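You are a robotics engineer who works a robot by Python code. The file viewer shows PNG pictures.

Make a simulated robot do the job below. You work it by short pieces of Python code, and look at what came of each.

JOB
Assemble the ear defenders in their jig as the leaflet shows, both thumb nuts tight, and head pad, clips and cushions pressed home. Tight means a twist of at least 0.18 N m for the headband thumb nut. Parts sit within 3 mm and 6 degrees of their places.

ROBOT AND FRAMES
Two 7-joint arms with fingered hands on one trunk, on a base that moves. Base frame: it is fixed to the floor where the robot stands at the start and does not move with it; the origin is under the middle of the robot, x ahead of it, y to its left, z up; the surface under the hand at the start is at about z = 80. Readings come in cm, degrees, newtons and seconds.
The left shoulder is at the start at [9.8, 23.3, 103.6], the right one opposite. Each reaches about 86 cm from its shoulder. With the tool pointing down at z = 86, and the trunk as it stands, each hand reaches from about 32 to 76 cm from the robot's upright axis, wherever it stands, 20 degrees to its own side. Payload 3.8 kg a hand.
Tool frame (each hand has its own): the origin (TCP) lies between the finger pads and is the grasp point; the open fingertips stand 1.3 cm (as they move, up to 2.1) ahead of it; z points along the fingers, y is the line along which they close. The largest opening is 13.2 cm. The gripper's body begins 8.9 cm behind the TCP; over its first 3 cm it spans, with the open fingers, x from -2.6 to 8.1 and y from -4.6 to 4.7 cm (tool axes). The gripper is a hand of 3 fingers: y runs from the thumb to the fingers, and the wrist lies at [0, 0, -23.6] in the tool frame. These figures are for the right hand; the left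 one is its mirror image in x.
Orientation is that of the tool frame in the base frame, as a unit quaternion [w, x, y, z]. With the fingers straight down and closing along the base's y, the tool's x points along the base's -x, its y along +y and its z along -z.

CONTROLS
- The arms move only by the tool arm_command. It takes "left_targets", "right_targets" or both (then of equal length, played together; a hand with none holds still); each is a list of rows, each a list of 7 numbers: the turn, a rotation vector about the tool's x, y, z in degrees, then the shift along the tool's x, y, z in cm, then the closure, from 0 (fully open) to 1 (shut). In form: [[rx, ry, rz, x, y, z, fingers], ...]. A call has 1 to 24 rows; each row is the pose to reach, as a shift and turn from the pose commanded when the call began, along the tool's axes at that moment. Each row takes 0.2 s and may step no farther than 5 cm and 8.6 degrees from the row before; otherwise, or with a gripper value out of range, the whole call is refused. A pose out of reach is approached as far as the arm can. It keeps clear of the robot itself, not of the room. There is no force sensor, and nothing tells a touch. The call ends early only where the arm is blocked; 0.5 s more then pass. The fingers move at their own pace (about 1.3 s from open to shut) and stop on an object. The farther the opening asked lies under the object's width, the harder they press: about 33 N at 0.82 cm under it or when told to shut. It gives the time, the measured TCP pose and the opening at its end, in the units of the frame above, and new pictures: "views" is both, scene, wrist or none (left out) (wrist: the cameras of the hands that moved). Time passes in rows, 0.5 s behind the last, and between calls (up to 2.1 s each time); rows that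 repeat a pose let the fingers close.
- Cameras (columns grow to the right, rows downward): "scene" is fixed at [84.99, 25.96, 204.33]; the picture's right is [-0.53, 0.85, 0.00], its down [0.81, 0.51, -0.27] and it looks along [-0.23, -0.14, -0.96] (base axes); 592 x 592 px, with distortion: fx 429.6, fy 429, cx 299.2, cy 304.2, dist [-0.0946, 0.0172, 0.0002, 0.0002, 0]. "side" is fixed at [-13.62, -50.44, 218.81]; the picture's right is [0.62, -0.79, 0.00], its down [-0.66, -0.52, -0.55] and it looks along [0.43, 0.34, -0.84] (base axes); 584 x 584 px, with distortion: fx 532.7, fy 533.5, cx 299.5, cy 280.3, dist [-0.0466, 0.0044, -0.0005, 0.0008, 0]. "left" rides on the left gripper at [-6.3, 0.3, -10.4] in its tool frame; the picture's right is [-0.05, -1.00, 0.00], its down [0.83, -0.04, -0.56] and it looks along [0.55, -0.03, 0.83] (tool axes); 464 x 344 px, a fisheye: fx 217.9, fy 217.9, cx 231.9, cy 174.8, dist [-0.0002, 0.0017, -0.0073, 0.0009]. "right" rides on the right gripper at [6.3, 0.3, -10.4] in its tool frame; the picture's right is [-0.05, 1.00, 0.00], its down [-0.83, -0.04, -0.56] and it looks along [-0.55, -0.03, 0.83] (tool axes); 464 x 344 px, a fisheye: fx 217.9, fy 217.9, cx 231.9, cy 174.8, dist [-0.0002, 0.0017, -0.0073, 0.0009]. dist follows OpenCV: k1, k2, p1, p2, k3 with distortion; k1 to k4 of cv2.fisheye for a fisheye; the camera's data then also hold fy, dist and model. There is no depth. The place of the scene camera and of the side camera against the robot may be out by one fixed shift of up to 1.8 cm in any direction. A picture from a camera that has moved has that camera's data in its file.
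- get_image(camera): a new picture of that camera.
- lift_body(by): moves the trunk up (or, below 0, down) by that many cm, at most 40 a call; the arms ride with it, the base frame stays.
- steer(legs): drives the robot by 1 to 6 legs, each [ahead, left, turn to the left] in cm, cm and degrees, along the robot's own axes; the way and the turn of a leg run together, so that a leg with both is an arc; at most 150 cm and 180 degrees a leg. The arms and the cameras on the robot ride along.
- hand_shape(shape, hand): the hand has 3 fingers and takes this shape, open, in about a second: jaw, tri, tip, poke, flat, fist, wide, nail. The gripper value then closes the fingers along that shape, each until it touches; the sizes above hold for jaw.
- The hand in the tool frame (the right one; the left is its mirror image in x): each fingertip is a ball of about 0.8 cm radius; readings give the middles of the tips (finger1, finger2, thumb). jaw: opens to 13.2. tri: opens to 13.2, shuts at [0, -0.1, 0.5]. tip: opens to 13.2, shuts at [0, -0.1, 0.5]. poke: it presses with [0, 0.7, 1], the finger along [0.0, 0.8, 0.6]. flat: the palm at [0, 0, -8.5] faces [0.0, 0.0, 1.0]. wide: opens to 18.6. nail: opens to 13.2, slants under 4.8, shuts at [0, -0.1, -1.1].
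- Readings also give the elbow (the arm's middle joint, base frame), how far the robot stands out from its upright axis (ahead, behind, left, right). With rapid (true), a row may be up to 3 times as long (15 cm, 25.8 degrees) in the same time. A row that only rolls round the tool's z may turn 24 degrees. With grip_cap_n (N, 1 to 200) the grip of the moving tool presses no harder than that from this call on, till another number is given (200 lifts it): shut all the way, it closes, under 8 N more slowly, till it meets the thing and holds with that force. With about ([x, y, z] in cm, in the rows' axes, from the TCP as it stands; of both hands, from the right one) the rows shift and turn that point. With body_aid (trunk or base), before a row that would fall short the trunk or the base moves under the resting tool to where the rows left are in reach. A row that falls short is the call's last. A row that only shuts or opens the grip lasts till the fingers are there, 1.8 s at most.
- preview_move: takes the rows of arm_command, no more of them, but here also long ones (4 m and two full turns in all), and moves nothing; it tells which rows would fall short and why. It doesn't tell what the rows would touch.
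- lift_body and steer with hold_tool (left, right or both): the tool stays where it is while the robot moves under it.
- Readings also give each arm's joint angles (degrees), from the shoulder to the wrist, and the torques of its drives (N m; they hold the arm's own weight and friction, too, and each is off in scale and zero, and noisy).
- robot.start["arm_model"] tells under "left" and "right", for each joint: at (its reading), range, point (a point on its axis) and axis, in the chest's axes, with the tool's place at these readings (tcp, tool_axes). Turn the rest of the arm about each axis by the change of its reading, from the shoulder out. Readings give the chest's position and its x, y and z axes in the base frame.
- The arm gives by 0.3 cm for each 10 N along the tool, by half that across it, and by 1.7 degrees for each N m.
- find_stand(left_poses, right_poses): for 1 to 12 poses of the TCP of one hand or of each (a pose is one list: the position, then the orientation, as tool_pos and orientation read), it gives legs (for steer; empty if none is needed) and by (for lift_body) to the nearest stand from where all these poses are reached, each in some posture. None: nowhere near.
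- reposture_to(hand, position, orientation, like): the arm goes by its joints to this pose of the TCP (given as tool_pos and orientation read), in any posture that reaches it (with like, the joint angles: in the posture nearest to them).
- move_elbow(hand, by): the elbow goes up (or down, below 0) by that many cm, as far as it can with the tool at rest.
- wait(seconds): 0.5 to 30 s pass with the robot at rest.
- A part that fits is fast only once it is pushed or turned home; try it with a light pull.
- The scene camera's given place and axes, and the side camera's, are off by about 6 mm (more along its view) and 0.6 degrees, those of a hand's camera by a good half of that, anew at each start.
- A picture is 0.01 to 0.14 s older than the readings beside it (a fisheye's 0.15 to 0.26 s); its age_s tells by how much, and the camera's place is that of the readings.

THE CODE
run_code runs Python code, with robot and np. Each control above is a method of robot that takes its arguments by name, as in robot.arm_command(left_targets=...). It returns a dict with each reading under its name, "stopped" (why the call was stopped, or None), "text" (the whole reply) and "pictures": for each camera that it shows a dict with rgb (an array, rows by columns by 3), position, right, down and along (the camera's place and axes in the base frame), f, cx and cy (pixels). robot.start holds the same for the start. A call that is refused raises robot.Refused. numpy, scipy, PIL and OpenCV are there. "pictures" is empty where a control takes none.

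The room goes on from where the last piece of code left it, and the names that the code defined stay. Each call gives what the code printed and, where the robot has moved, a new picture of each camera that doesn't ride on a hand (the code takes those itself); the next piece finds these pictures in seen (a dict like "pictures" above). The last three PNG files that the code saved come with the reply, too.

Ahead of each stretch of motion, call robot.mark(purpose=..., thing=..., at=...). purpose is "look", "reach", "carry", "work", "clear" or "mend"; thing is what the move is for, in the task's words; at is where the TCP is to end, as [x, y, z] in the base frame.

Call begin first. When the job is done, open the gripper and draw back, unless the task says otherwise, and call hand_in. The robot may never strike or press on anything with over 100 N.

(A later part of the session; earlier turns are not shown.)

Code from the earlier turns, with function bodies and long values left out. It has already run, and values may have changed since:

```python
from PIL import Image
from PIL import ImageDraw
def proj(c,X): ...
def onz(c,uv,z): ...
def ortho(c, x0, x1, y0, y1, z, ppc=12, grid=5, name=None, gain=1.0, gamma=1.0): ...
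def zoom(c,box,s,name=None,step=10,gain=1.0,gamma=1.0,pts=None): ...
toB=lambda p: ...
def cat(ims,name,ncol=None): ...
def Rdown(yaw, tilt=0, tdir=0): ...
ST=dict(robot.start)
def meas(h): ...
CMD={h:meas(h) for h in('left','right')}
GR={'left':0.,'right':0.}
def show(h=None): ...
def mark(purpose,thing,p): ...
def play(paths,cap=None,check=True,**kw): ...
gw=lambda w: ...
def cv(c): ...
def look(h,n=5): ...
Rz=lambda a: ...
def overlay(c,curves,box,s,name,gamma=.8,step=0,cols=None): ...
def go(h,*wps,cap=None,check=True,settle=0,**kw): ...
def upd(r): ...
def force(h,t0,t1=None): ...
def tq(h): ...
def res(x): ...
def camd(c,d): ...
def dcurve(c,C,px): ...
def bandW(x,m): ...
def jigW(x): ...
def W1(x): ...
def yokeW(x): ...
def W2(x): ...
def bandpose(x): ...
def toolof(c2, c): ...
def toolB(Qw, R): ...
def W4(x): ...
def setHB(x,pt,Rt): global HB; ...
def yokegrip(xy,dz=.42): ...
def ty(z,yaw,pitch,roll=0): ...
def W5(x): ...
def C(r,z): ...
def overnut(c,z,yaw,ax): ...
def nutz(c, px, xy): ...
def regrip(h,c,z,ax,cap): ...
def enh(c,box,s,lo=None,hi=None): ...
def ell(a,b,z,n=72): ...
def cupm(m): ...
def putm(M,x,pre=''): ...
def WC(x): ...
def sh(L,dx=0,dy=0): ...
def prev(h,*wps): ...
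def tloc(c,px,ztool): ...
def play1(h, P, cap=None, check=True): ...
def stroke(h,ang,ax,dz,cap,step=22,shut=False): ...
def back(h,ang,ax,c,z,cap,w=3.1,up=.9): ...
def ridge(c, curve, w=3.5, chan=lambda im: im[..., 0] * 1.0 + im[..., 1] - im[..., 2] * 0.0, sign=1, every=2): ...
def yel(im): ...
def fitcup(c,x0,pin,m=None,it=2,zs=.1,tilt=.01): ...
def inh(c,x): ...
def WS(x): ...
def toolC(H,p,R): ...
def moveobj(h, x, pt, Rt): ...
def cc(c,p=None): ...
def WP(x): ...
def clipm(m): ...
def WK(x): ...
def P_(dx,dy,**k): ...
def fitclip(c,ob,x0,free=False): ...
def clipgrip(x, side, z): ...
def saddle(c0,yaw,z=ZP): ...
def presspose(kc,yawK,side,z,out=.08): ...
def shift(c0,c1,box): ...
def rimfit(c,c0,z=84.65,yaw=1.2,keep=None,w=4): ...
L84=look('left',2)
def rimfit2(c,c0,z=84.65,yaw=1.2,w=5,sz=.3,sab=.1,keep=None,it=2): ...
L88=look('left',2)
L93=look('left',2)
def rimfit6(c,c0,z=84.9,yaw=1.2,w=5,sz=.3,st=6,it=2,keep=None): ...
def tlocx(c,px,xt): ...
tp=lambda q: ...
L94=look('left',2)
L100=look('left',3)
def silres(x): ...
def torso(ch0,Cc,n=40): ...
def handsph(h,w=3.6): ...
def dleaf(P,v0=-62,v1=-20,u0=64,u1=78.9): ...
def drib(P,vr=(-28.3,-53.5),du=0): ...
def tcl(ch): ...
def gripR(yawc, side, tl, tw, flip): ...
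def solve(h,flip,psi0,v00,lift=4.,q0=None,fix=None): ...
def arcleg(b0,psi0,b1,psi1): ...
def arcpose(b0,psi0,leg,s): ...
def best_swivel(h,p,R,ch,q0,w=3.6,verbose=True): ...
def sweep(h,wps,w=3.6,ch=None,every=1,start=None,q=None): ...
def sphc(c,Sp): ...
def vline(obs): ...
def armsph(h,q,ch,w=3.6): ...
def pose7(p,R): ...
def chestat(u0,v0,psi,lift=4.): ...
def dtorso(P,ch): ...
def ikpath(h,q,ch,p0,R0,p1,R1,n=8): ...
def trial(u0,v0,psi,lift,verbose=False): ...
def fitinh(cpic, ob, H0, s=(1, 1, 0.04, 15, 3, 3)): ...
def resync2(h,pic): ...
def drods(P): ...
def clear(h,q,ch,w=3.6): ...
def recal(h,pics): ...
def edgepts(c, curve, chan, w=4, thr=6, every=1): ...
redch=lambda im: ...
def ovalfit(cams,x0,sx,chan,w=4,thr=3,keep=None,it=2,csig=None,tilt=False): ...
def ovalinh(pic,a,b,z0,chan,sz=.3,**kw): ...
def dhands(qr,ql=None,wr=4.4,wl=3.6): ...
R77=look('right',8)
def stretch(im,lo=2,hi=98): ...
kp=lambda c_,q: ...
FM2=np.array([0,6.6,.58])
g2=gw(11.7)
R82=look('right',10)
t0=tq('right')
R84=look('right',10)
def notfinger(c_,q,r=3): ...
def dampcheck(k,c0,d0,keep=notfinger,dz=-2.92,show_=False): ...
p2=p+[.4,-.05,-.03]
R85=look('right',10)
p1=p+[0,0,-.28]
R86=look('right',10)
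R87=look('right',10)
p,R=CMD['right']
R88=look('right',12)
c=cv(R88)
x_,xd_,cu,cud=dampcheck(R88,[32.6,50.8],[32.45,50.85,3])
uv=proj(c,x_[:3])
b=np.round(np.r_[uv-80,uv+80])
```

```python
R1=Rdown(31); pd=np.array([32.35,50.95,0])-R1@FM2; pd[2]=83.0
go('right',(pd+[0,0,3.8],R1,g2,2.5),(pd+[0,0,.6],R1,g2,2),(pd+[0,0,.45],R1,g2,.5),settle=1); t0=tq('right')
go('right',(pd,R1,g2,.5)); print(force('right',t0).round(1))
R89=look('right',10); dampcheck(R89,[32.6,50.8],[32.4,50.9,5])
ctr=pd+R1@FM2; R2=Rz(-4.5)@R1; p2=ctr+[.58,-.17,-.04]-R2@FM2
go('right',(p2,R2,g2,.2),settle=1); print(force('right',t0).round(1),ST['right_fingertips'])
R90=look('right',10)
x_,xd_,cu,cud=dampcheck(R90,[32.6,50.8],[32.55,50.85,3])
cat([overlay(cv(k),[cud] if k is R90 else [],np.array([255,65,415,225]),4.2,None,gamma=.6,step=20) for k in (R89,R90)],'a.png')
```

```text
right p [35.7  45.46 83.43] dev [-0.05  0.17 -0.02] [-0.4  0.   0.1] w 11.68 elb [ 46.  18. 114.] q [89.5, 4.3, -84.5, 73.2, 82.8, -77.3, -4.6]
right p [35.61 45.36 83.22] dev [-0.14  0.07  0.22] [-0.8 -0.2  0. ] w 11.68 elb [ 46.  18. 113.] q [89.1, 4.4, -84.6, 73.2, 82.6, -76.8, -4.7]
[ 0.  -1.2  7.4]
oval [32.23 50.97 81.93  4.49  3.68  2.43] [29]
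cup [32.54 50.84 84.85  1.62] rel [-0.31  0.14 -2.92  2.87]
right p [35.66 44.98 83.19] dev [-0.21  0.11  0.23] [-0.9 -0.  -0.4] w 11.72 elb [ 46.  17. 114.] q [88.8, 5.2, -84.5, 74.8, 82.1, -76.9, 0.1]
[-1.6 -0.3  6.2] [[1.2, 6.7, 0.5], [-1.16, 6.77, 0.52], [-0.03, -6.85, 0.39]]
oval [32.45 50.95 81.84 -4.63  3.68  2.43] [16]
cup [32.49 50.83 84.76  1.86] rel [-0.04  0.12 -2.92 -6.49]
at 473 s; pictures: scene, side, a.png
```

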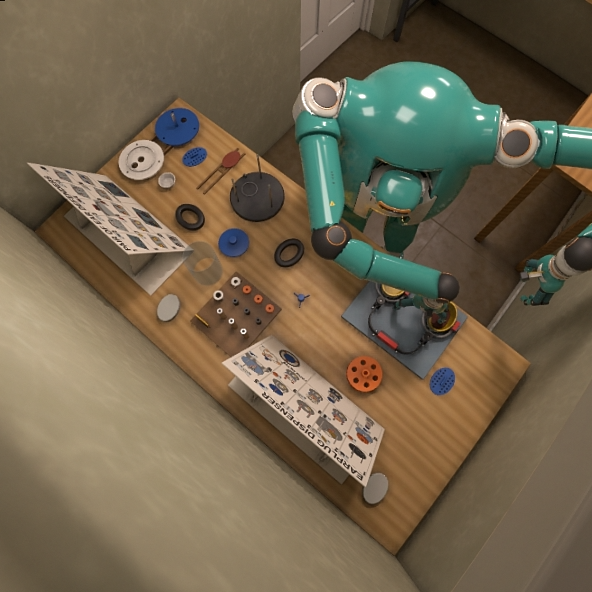

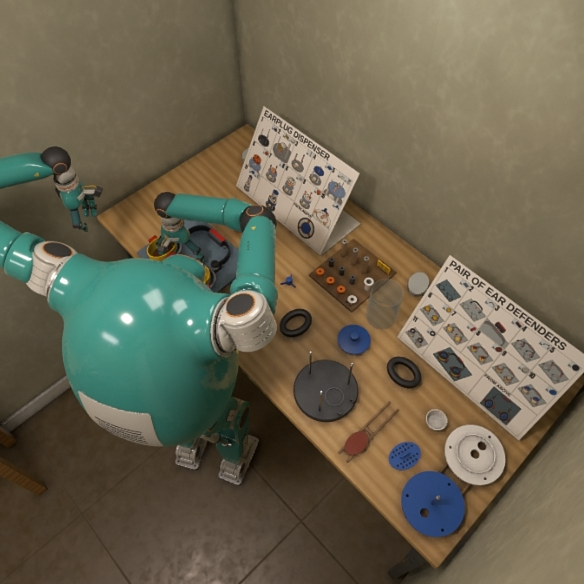

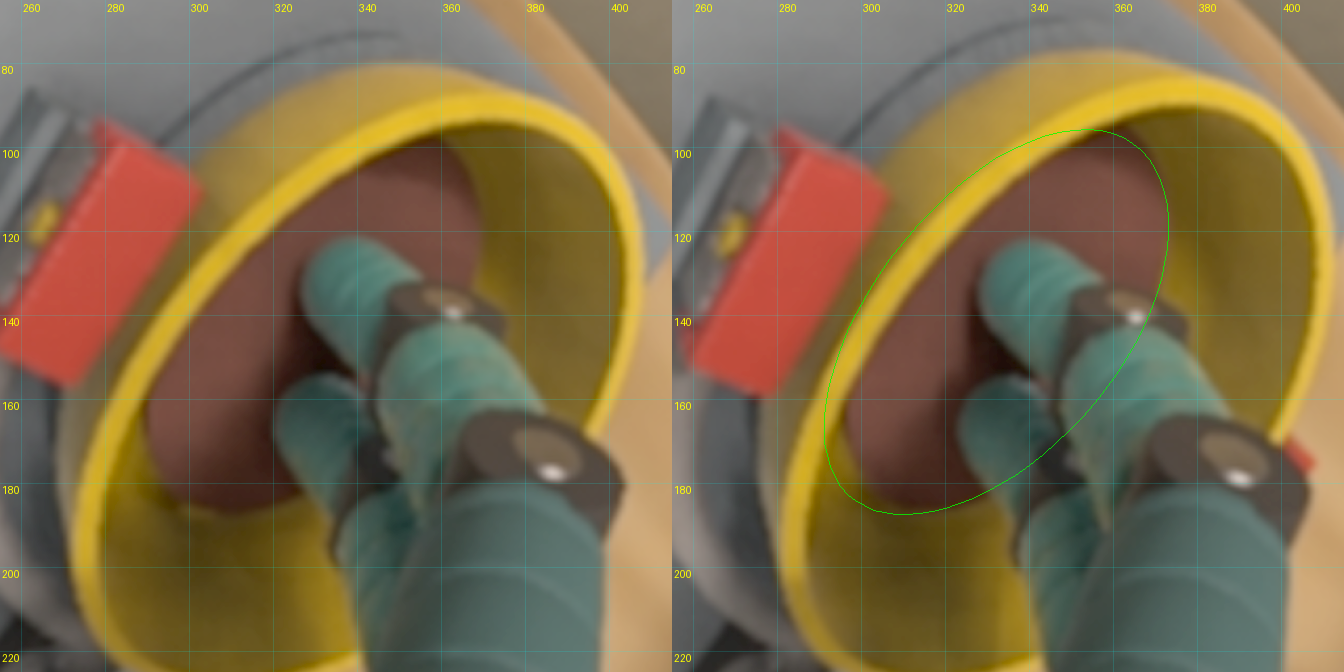

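```python
dch=lambda im:50*(im[...,0]-im[...,1]+.8*im[...,2])/(im[...,1]+12)
def notf2(c_,q,r=2):
    a=c_['rgb'][max(0,int(q[1])-r):int(q[1])+r+2,max(0,int(q[0])-r):int(q[0])+r+2].astype(float)
    return not ((a[...,1]>a[...,0]*1.0).any() or ((a[...,0]>175)&(a[...,1]>135)).any() or (a.sum(-1)<75).any())
def dampcheck(k,c0,d0,keep=notf2,dz=-2.92):
    c=cv(k); x_,cu,pts=rimfit2(c,c0,z=84.9,sz=.1,sab=.01)
    xd_,cud=ovalfit([c],np.r_[x_[:2]+d0[:2],x_[2]+dz,x_[3]+d0[2],3.68,2.43],[1,1,.01,6,.001,.001],dch,w=4,thr=5,keep=keep); print('cup',x_[:4].round(2),'rel',(xd_[:4]-x_[:4]).round(2)); return x_,xd_,cu,cud
ims=[]
for k in (R86,R87,R88,R89,R90):
    x_,xd_,cu,cud=dampcheck(k,[32.6,50.85],np.array([-.22,.08,3])); uv=proj(cv(k),xd_[:3]); b=np.round(np.r_[uv-55,uv+55])
    pts=[q for q in edgepts(cv(k),cud,dch,3,5) if notf2(cv(k),q)]
    ims.append(overlay(cv(k),[cud]+[onz(cv(k),[q],xd_[2]) for q in pts],b,4.5,None,gamma=.6,cols=[(0,255,0,160)]+[(255,255,255,255)]*99))
cat(ims,'a.png',3)
```

```text
oval [32.17 51.01 82.01  6.25  3.68  2.43] [10]
cup [32.47 50.77 84.93  1.63] rel [-0.3   0.24 -2.92  4.63]
oval [32.25 51.11 82.11  8.45  3.68  2.43] [12]
cup [32.53 50.87 85.04  1.76] rel [-0.29  0.23 -2.92  6.69]
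oval [32.36 50.93 81.97  6.47  3.68  2.43] [57]
cup [32.67 50.86 84.9   1.39] rel [-0.31  0.07 -2.93  5.09]
oval [32.23 51.01 81.93  4.36  3.68  2.43] [14]
cup [32.54 50.85 84.85  1.4 ] rel [-0.31  0.17 -2.92  2.96]
oval [32.28 51.04 81.85  5.47  3.68  2.43] [15]
cup [32.49 50.83 84.77  1.98] rel [-0.21  0.21 -2.92  3.49]
at 473 s; pictures: a.png
```

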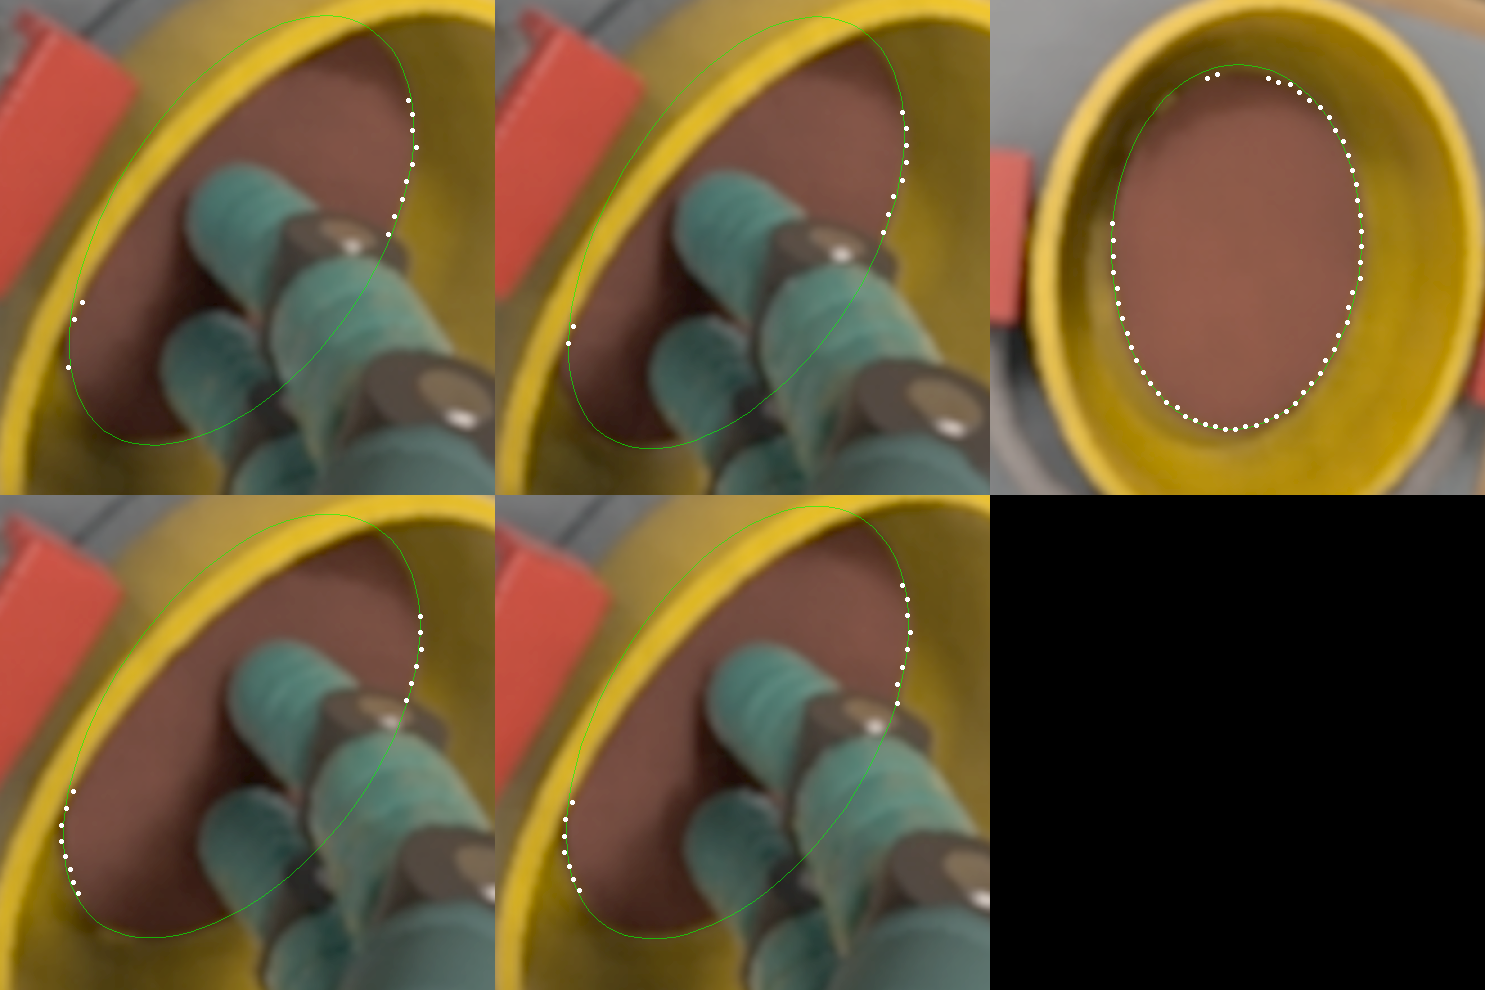

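```python
p,R=CMD['right']; ctr=p+R@FM2; R2=Rz(-3)@R; p2=ctr+[.55,-.3,-.04]-R2@FM2
play({'right':[(p2,R2,g2)]}); show('right'); print(force('right',t0).round(1),ST['right_fingertips'])
R91=look('right',10); dampcheck(R91,[32.6,50.85],np.array([-.1,.08,3]))
go('right',(p2+[-.15,.1,.5],R2,g2,1),(p2+[0,0,3.8],R2,g2,2.5),([38,47.5,90.5],Rdown(10),gw(9),2.5),settle=3)
R92=look('right',12); c=cv(R92)
x_,xd_,cu,cud=dampcheck(R92,[32.6,50.8],np.array([-.1,.08,3]))
for k in (R88,R92): 
    x_,cu,pts=rimfit2(cv(k),[32.6,50.85],z=84.9,sz=.1,sab=.01); xd_,cud=ovalfit([cv(k)],np.r_[x_[:2],x_[2]-2.92,4,3.68,2.43],[1,1,.01,6,.001,.001],redch,w=5,thr=2.5); print((xd_[:4]-x_[:4]).round(2))
uv=proj(c,x_[:3]); b=np.round(np.r_[uv-80,uv+80]); overlay(c,[cu,cud],b,5.5,'a.png',gamma=.6)
cat([stretch(ortho(cv(k),27.5,38,46.8,54.8,82.0,ppc=55,grid=1,gamma=.6)) for k in (R88,R92)],'b.png')
```

```text
right p [35.87 44.57 83.08] dev [-0.24  0.14  0.16] [-0.8  0.2 -0.4] w 11.77 elb [ 46.  17. 114.] q [88.4, 6.0, -84.4, 75.8, 81.9, -77.0, 3.2]
[-1.8  1.4  5.8] [[1.19, 6.83, 0.5], [-1.2, 6.68, 0.48], [-0.03, -6.85, 0.39]]
oval [32.3  50.92 81.98  5.23  3.68  2.43] [15]
cup [32.56 50.78 84.9   1.83] rel [-0.26  0.13 -2.92  3.39]
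right p [38.05 47.56 90.47] dev [ 0.05  0.06 -0.03] [-0.3  0.1 -0.2] w 9.03 elb [ 46.  19. 117.] q [95.6, 5.0, -78.7, 68.4, 87.8, -83.2, 11.0]
oval [32.35 51.13 81.9   5.73  3.68  2.43] [61]
cup [32.58 51.03 84.83  1.22] rel [-0.23  0.1  -2.93  4.51]
oval [32.42 50.95 81.98  5.47  3.68  2.43] [73]
[-0.25  0.08 -2.92  4.08]
oval [32.39 51.14 81.91  4.75  3.68  2.43] [73]
[-0.19  0.1  -2.93  3.44]
at 476 s; pictures: scene, side, a.png, b.png
```

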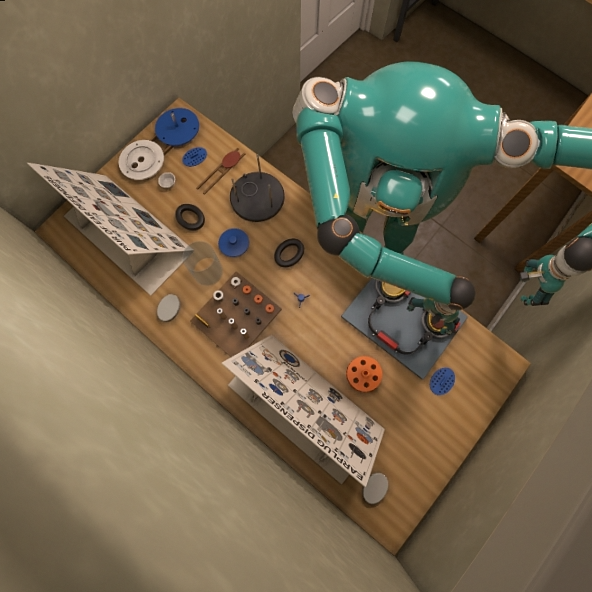

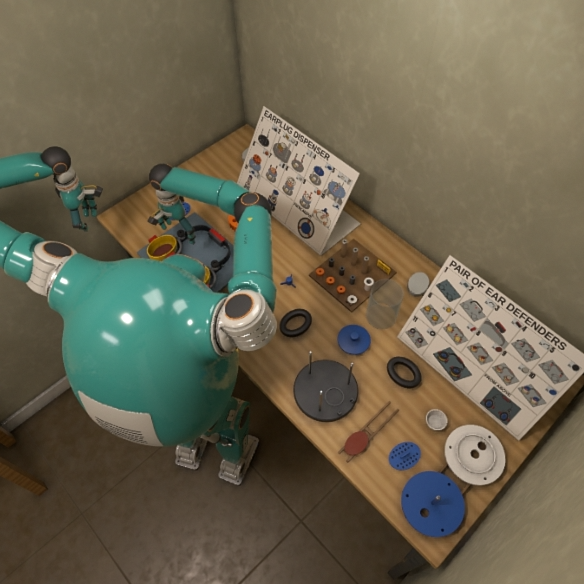

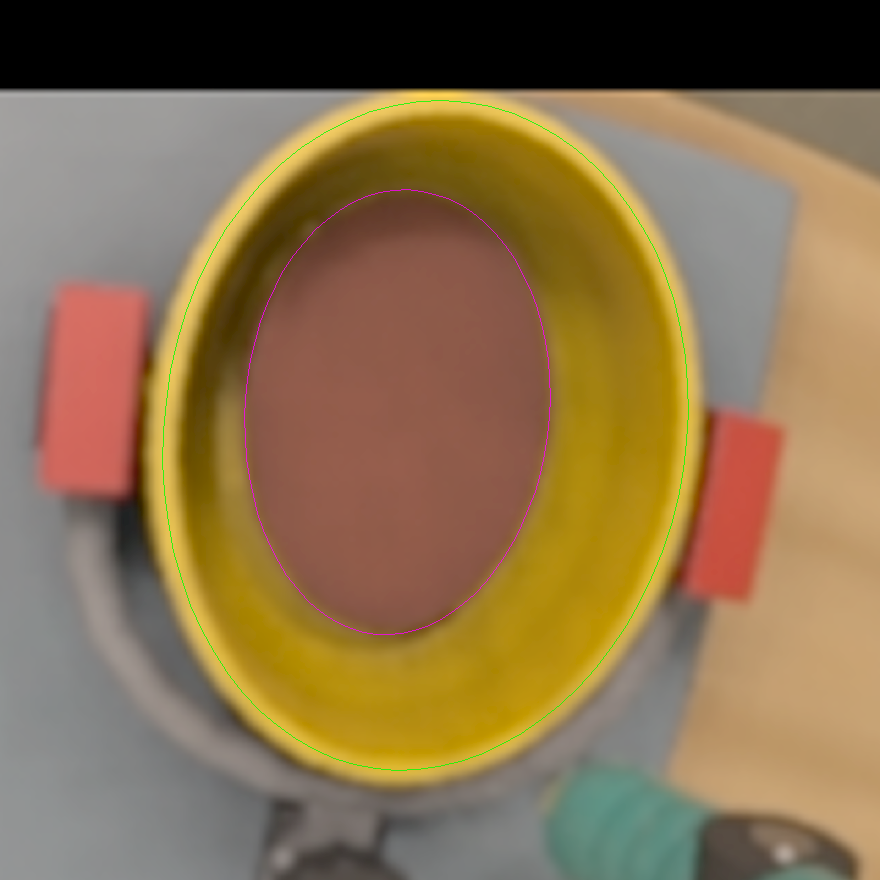

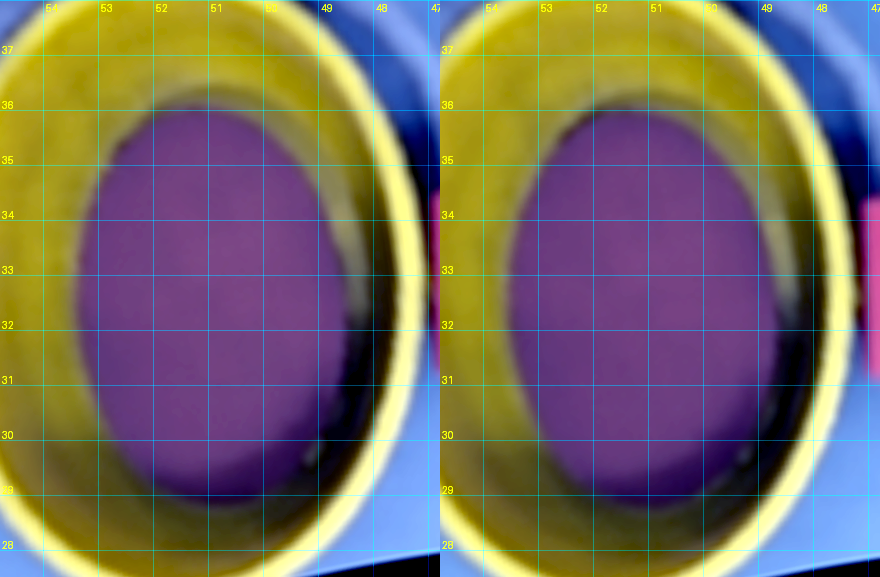

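```python
fch=lambda im:100*im[...,2]/(im[...,1]+15)
for k,c0 in ((L84,[32.9,34.2]),(L94,[32.9,34.0]),(L100,[32.9,34.3]),(L93,[32.9,33.8]),(L88,[32.9,34.2])):
    c=cv(k); x_,cu,pts=rimfit2(c,c0,z=84.9,sz=.1,sab=.01)
    xf,cf=ovalfit([c],np.r_[x_[:2],x_[2]-3.1,x_[3],3.8,2.62],[1,1,.01,3,.3,.3],fch,w=5,thr=4); print('   rel',(xf[:4]-x_[:4]).round(2),'cam',(np.array(c['position'])-x_[:3]).round(1))
c=cv(R92); x_,cu,pts=rimfit2(c,[32.6,51.0],z=84.9,sz=.1,sab=.01)
fl=ell(3.8,2.62,0)@Rz(x_[3]).T+x_[:3]-[0,0,3.1]
im=zoom(c,np.array([235,25,320,130]),9,None,step=0)
a=np.asarray(im).astype(float); g_=a[...,2]/(a[...,1]+15); g_=np.clip((g_-.1)/.6,0,1)*255
im=Image.fromarray(g_.astype(np.uint8)).convert('RGB'); d=ImageDraw.Draw(im)
for q in (proj(c,fl)-[235,25])[::2]*9: d.ellipse([q[0]-1.5,q[1]-1.5,q[0]+1.5,q[1]+1.5],fill=(255,0,0))
im.save('a.png')
```

```text
oval [32.91 34.19 81.86  1.62  3.8   2.64] [73]
   rel [-0.01  0.04 -3.1   0.2 ] cam [ 1.4 -0.7 11. ]
oval [32.94 33.9  81.93  0.84  3.78  2.64] [70]
   rel [ 0.04 -0.02 -3.1   0.44] cam [ 4.9 -1.8 10.2]
oval [32.9  34.4  81.97  1.32  3.85  2.67] [73]
   rel [-0.01  0.01 -3.1   0.54] cam [ 3.2  1.5 18.9]
oval [32.87 33.69 81.85  1.74  3.83  2.66] [73]
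   rel [-0.01 -0.09 -3.1  -0.49] cam [ 1.4 -0.1 12. ]
oval [32.96 34.18 81.85  1.57  3.8   2.63] [72]
   rel [-0.02 -0.01 -3.1   0.93] cam [ 2.6 -0.  10.6]
at 476 s; pictures: a.png
```

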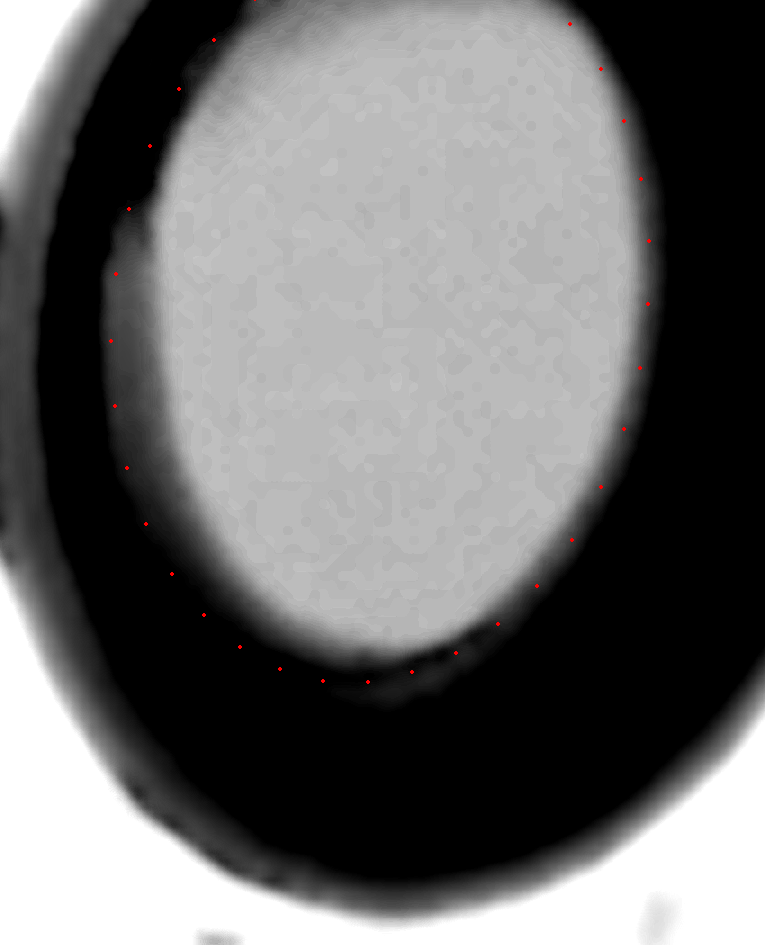

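```python
RP=[R77,R82,R88,R92]; recal('right',RP)
mark('mend','first damper: slide it to the middle of the cup',[42.6,51,81.7])
r=upd(robot.hand_shape(shape='wide',hand='right')); GR['right']=0; print(ST['right_fingertips'],ST['right_gripper_width'])
R93=look('right',6); zoom(cv(R93),np.array([0,0,464,344]),2.2,'a.png',gamma=.6,step=20)
tp_=np.array(ST['right_fingertips']); FM3=(tp_[0]+tp_[1])/2; FM3[0]=0
R1=Rdown(88); pd=np.array([32.2,51.0,82.05+.8])-R1@FM3; print(pd, prev('right',(pd+[0,0,4],R1,0),(pd,R1,0)))
```

```text
recal [ 0.06  0.02 -0.06  0.31  0.1   0.15]
[[1.14, 9.86, -1.04], [-1.22, 9.78, -1.03], [-0.06, -9.96, -1.35]] 18.44
[42.01401792 50.65728694 81.815     ] every row is in reach
at 477 s; pictures: scene, side, a.png
```

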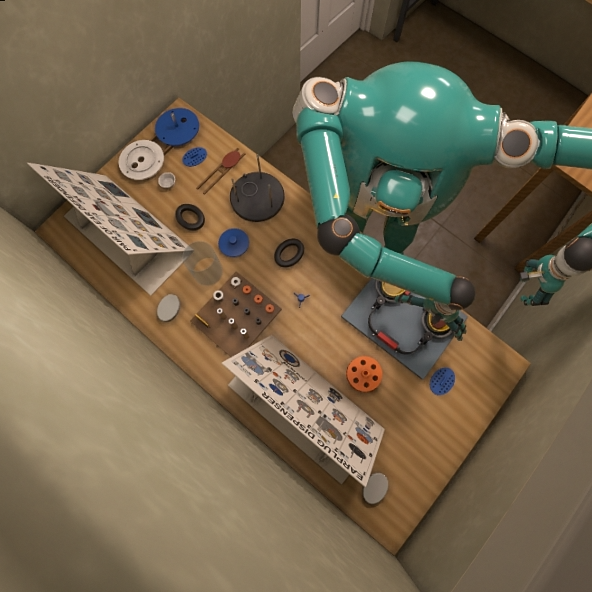

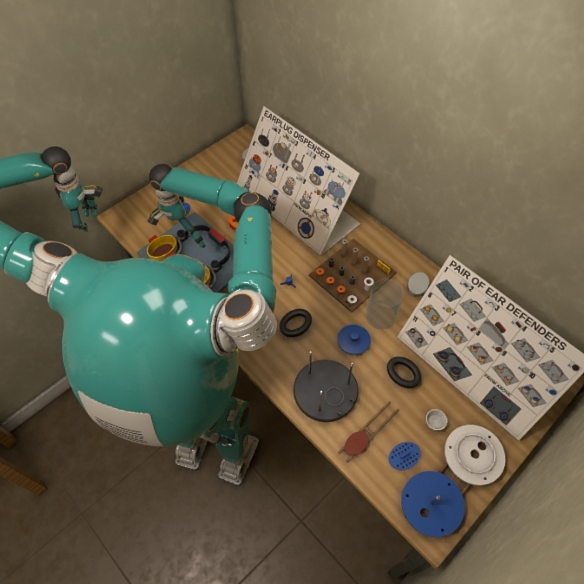

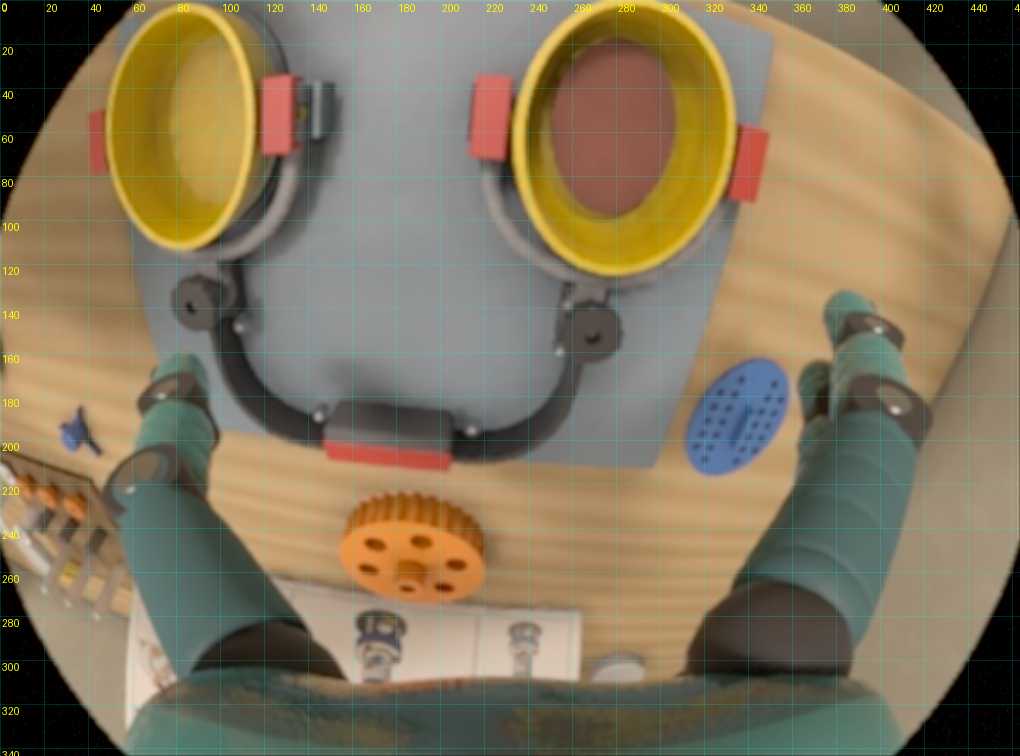

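```python
jd,jm=tlocx(R93,(396,149),2.2),tlocx(R93,(405,181),2.3); print(jd.round(2),jm.round(2),np.degrees(np.arctan2(FM3[1]-jd[1],FM3[2]-jd[2])))
go('right',(pd+[0,0,6],R1,0,3),(pd+[0,0,3],R1,0,2),(pd+[0,0,.5],R1,0,1.2),settle=2); t0=tq('right')
R94=look('right',8); p,R=R94['tool']; print((np.array(ST['right_fingertips'])@R.T+p).round(2))
x_,xd_,cu,cud=dampcheck(R94,[32.6,50.9],np.array([-.2,.1,4]))
overlay(cv(R94),[cu,cud],np.array([300,60,464,240]),5.2,'a.png',gamma=.6,step=20)
```

```text
[ 2.2   7.84 -3.33] [ 2.3   6.28 -5.89] 40.80480934507174
right p [41.88 50.6  82.23] dev [-0.14 -0.06 -0.08] [0.  0.2 0.4] w 18.49 elb [ 41.  22. 112.] q [89.7, -7.2, -80.9, 39.7, 84.8, -77.7, -84.1]
[[31.62 49.8  83.41]
 [31.91 52.13 83.38]
 [52.01 50.13 83.85]]
oval [32.21 50.92 81.99  2.47  3.68  2.43] [10]
cup [32.58 50.76 84.91  1.54] rel [-0.37  0.16 -2.92  0.94]
at 481 s; pictures: scene, side, a.png
```

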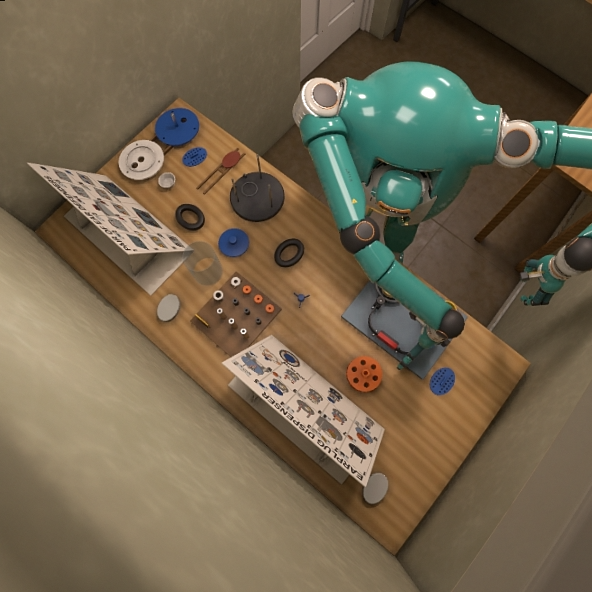

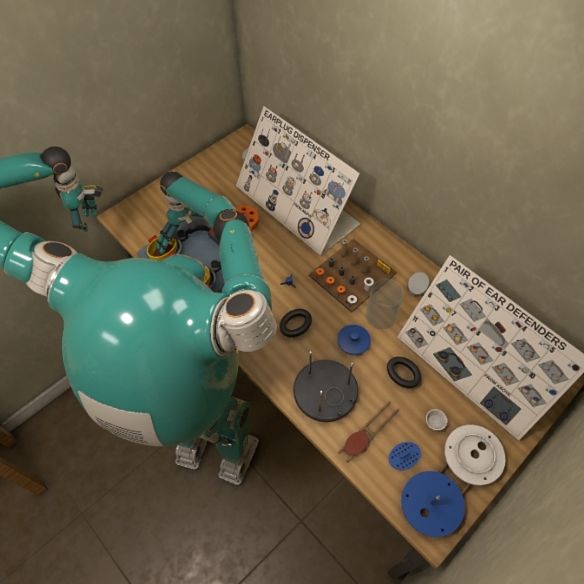

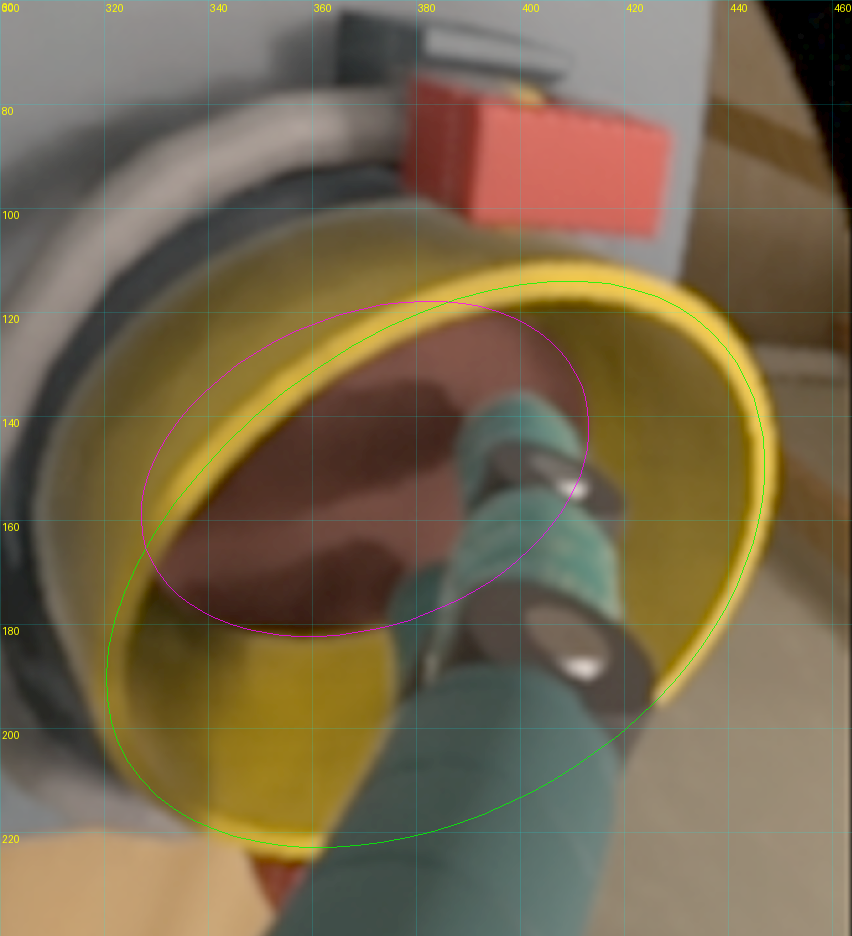

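```python
k=look('right'); 
from PIL import Image
Image.fromarray(k['rgb'].astype(np.uint8)).resize((928,688),Image.LANCZOS).save('a.png')
```

```text
at 481 s; pictures: a.png
```

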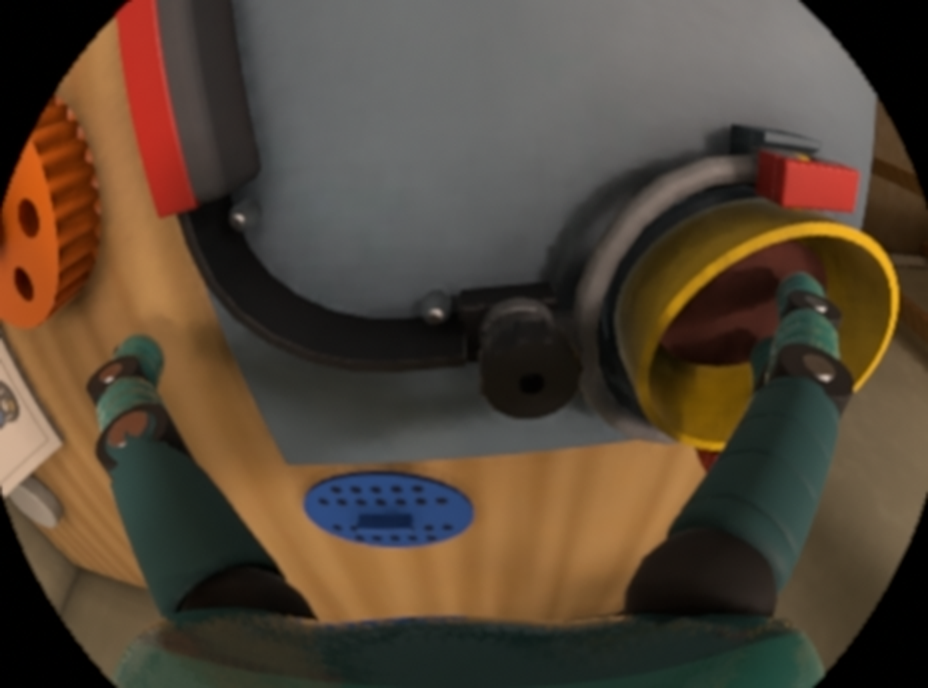

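```python
print(pd,FM3)
mark('work','damper',pd+[0.4,-0.2,-0.15])
go('right',(pd+[0,0,-.1],R1,0.,.4),settle=1)
print(force('right',t0).round(1), ST['right_fingertips'])
R95=look('right'); 
p,R=meas('right'); print([ (p+R@np.array(t)).round(2) for t in ST['right_fingertips']])
zoom(R95,np.array([290,60,464,230]),5,'a.png',step=0,gamma=.7)
```

```text
[42.01401792 50.65728694 81.815     ] [ 0.     9.82  -1.035]
right p [41.75 50.78 81.62] dev [-0.26  0.13 -0.09] [-0.1  0.1  0.2] w 18.49 elb [ 40.  22. 112.] q [89.1, -7.8, -81.1, 38.6, 84.5, -77.2, -84.7]
[ 0.3 -0.   0.3] [[1.16, 10.19, -1.13], [-1.18, 9.99, -1.1], [0.03, -10.17, -1.6]]
[array([31.52, 50.03, 82.76]), array([31.82, 52.36, 82.73]), array([51.91, 50.36, 83.21])]
at 482 s; pictures: scene, side, a.png
```

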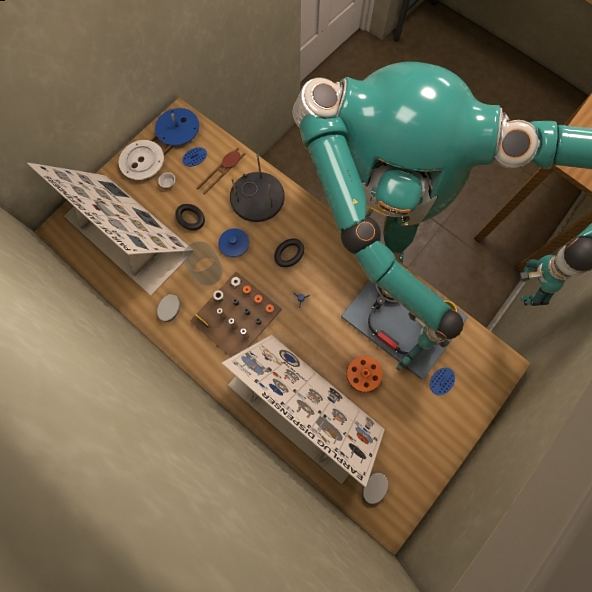

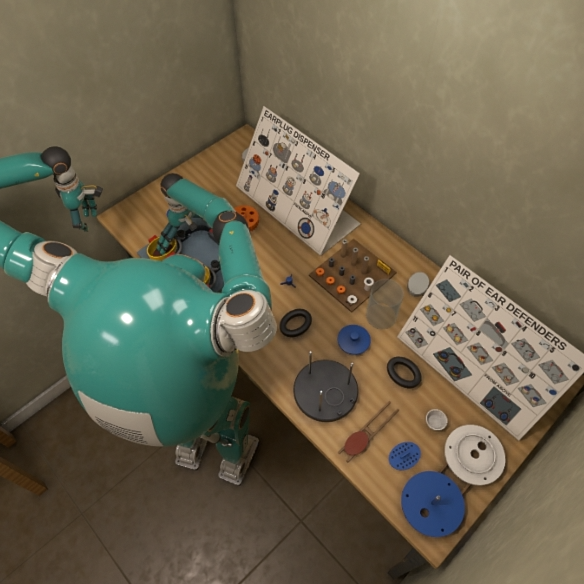

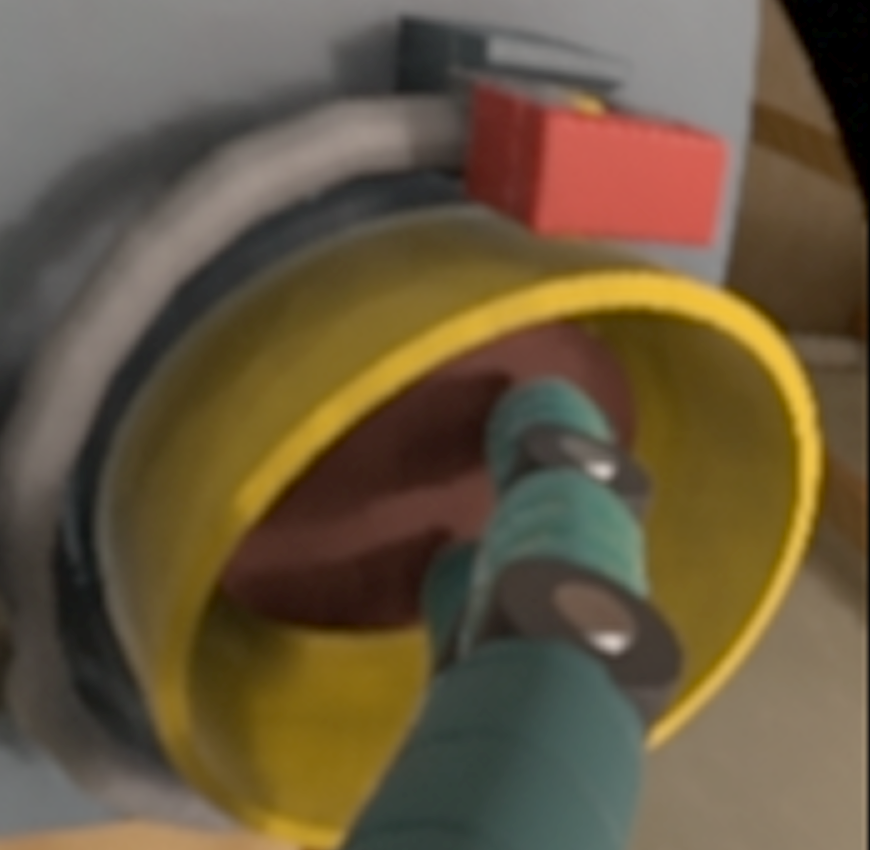

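```python
go('right',(pd+[0,0,-.32],R1,0.,.3),settle=1)
print(force('right',t0).round(1), ST['right_fingertips'])
R96=look('right'); 
p,R=meas('right'); print([ (p+R@np.array(t)).round(2) for t in ST['right_fingertips']])
zoom(R96,np.array([290,60,464,230]),5,'a.png',step=0,gamma=.7)
```

```text
right p [41.86 50.73 81.39] dev [-0.15  0.07 -0.11] [-0.2  0.   0.4] w 18.58 elb [ 40.  22. 112.] q [88.9, -8.0, -81.1, 38.0, 84.5, -77.0, -85.1]
[ 0.2 -0.1  0.7] [[1.22, 10.31, -1.31], [-1.24, 10.38, -1.41], [0.03, -10.17, -1.6]]
[array([31.51, 49.94, 82.73]), array([31.54, 52.4 , 82.83]), array([52.02, 50.27, 82.96])]
at 482 s; pictures: scene, side, a.png
```

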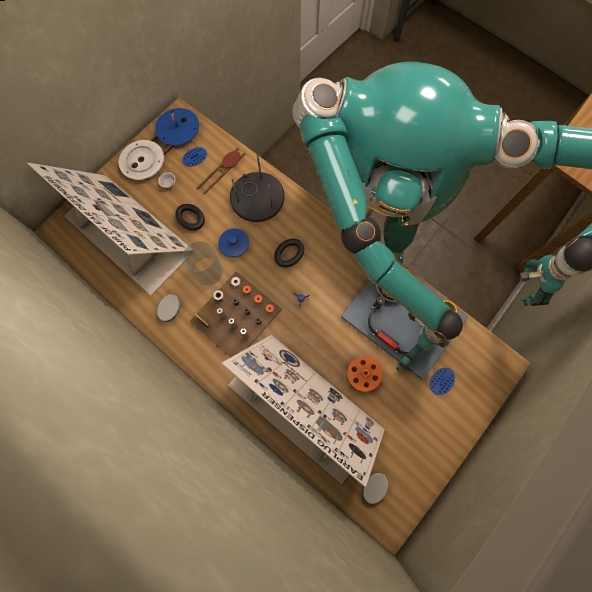

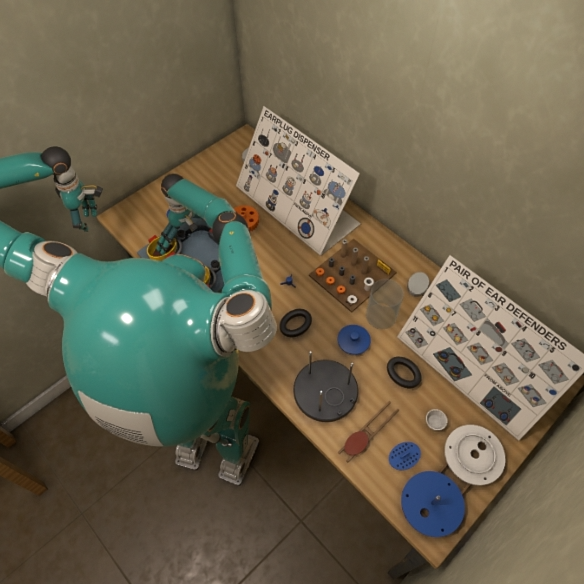

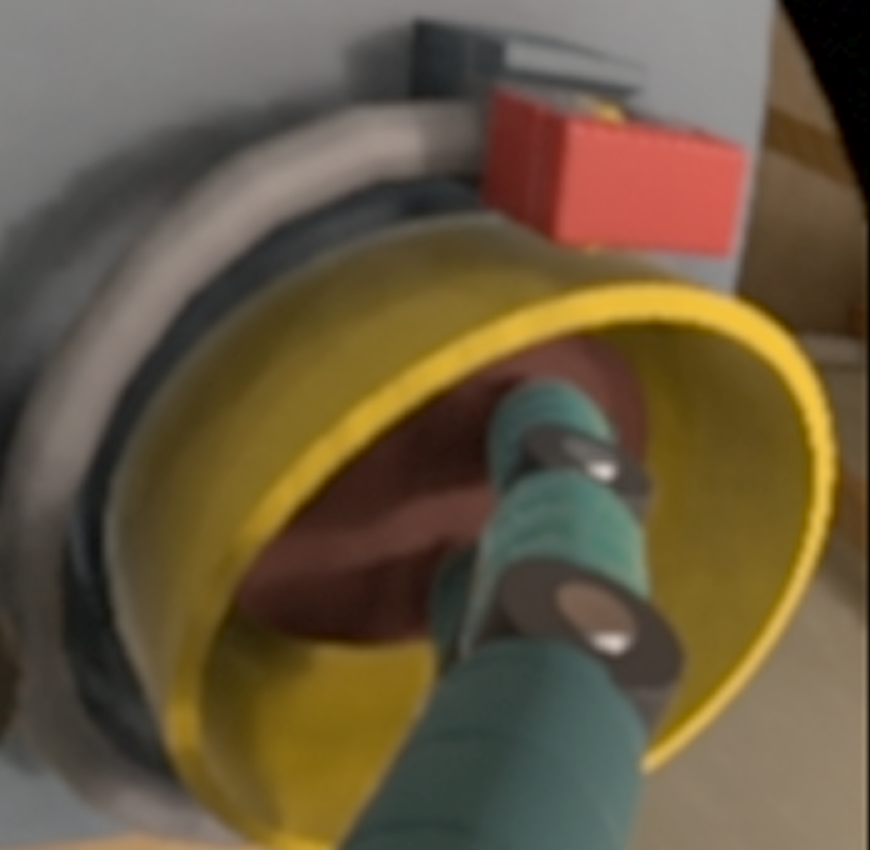

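```python
fm=np.array([0,10.35,-1.36])
pf=pd+[0,0,-.32]+R1@fm
R2=Rdown(84.5)
p2=pf+[.28,-.06,-.15]-R2@fm
print(p2)
go('right',(pd+[0,0,-.47],R1,0.,.3),(p2,R2,0.,.25),settle=1)
print(force('right',t0).round(1), ST['right_fingertips'])
R97=look('right'); 
p,R=meas('right'); print([ (p+R@np.array(t)).round(2) for t in ST['right_fingertips']])
cat([zoom(k,np.array([290,60,464,230]),4,None,step=0,gamma=.7) for k in (R96,R97)],'a.png')
```

```text
[42.25267351 49.96649319 81.345     ]
right p [42.06 50.05 81.29] dev [-0.2   0.08 -0.05] [-0.4 -0.   0.2] w 18.57 elb [ 42.  21. 112.] q [88.9, -5.5, -82.7, 42.3, 85.7, -76.2, -79.9]
[-1.8  0.2  1.5] [[1.19, 10.19, -1.28], [-1.24, 10.2, -1.31], [0.03, -10.17, -1.6]]
[array([31.81, 49.87, 82.64]), array([32.04, 52.29, 82.67]), array([52.19, 49.01, 82.82])]
at 484 s; pictures: scene, side, a.png
```

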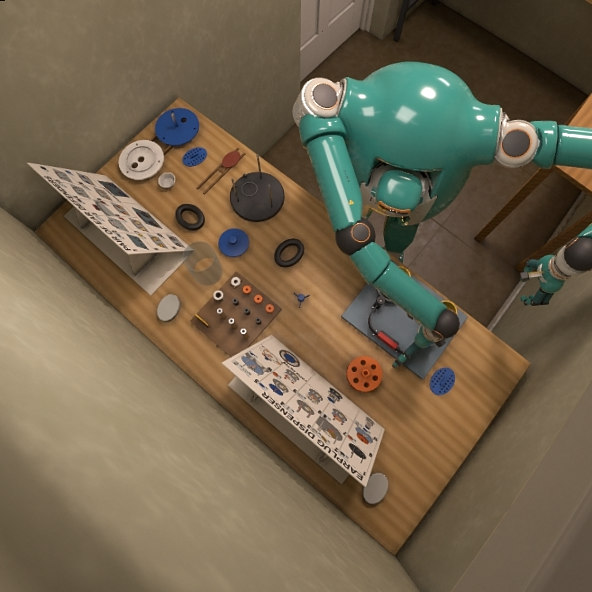

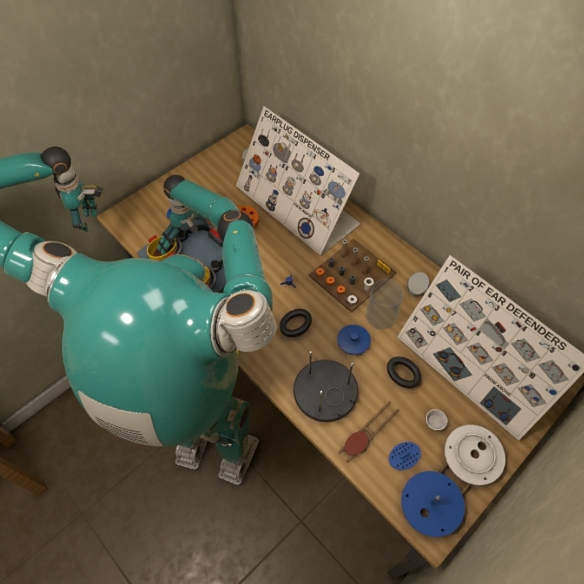

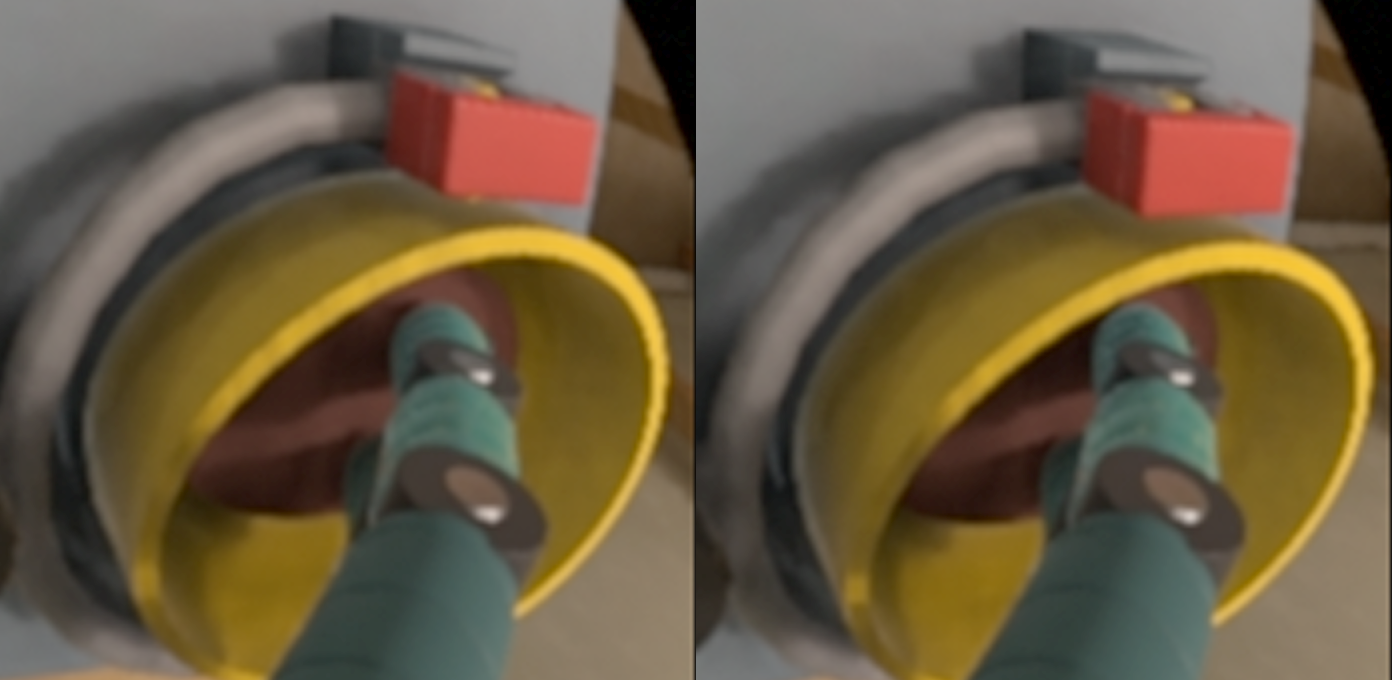

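```python
def nofing(c,q):
    im=c['rgb'].astype(float); x,y=int(round(q[0])),int(round(q[1]))
    P=im[max(y-3,0):y+4,max(x-3,0):x+4].reshape(-1,3)
    return not np.any(P[:,1]>P[:,0]*1.08)
ims=[]
for k in (R95,R96,R97):
    c=cv(k); x_,cu,pts=rimfit2(c,[32.6,50.85],z=84.9,sz=.1,sab=.01)
    rimpx=proj(c,toB(cu)) if False else None
    print(x_.round(2),len(pts))
```

```text
[32.48 50.69 84.73  0.73  4.82  3.62] 42
[32.84 50.63 85.02  4.63  4.82  3.63] 43
[32.68 50.79 84.87  1.73  4.82  3.62] 41
at 484 s; pictures: none, as the robot has not moved
```

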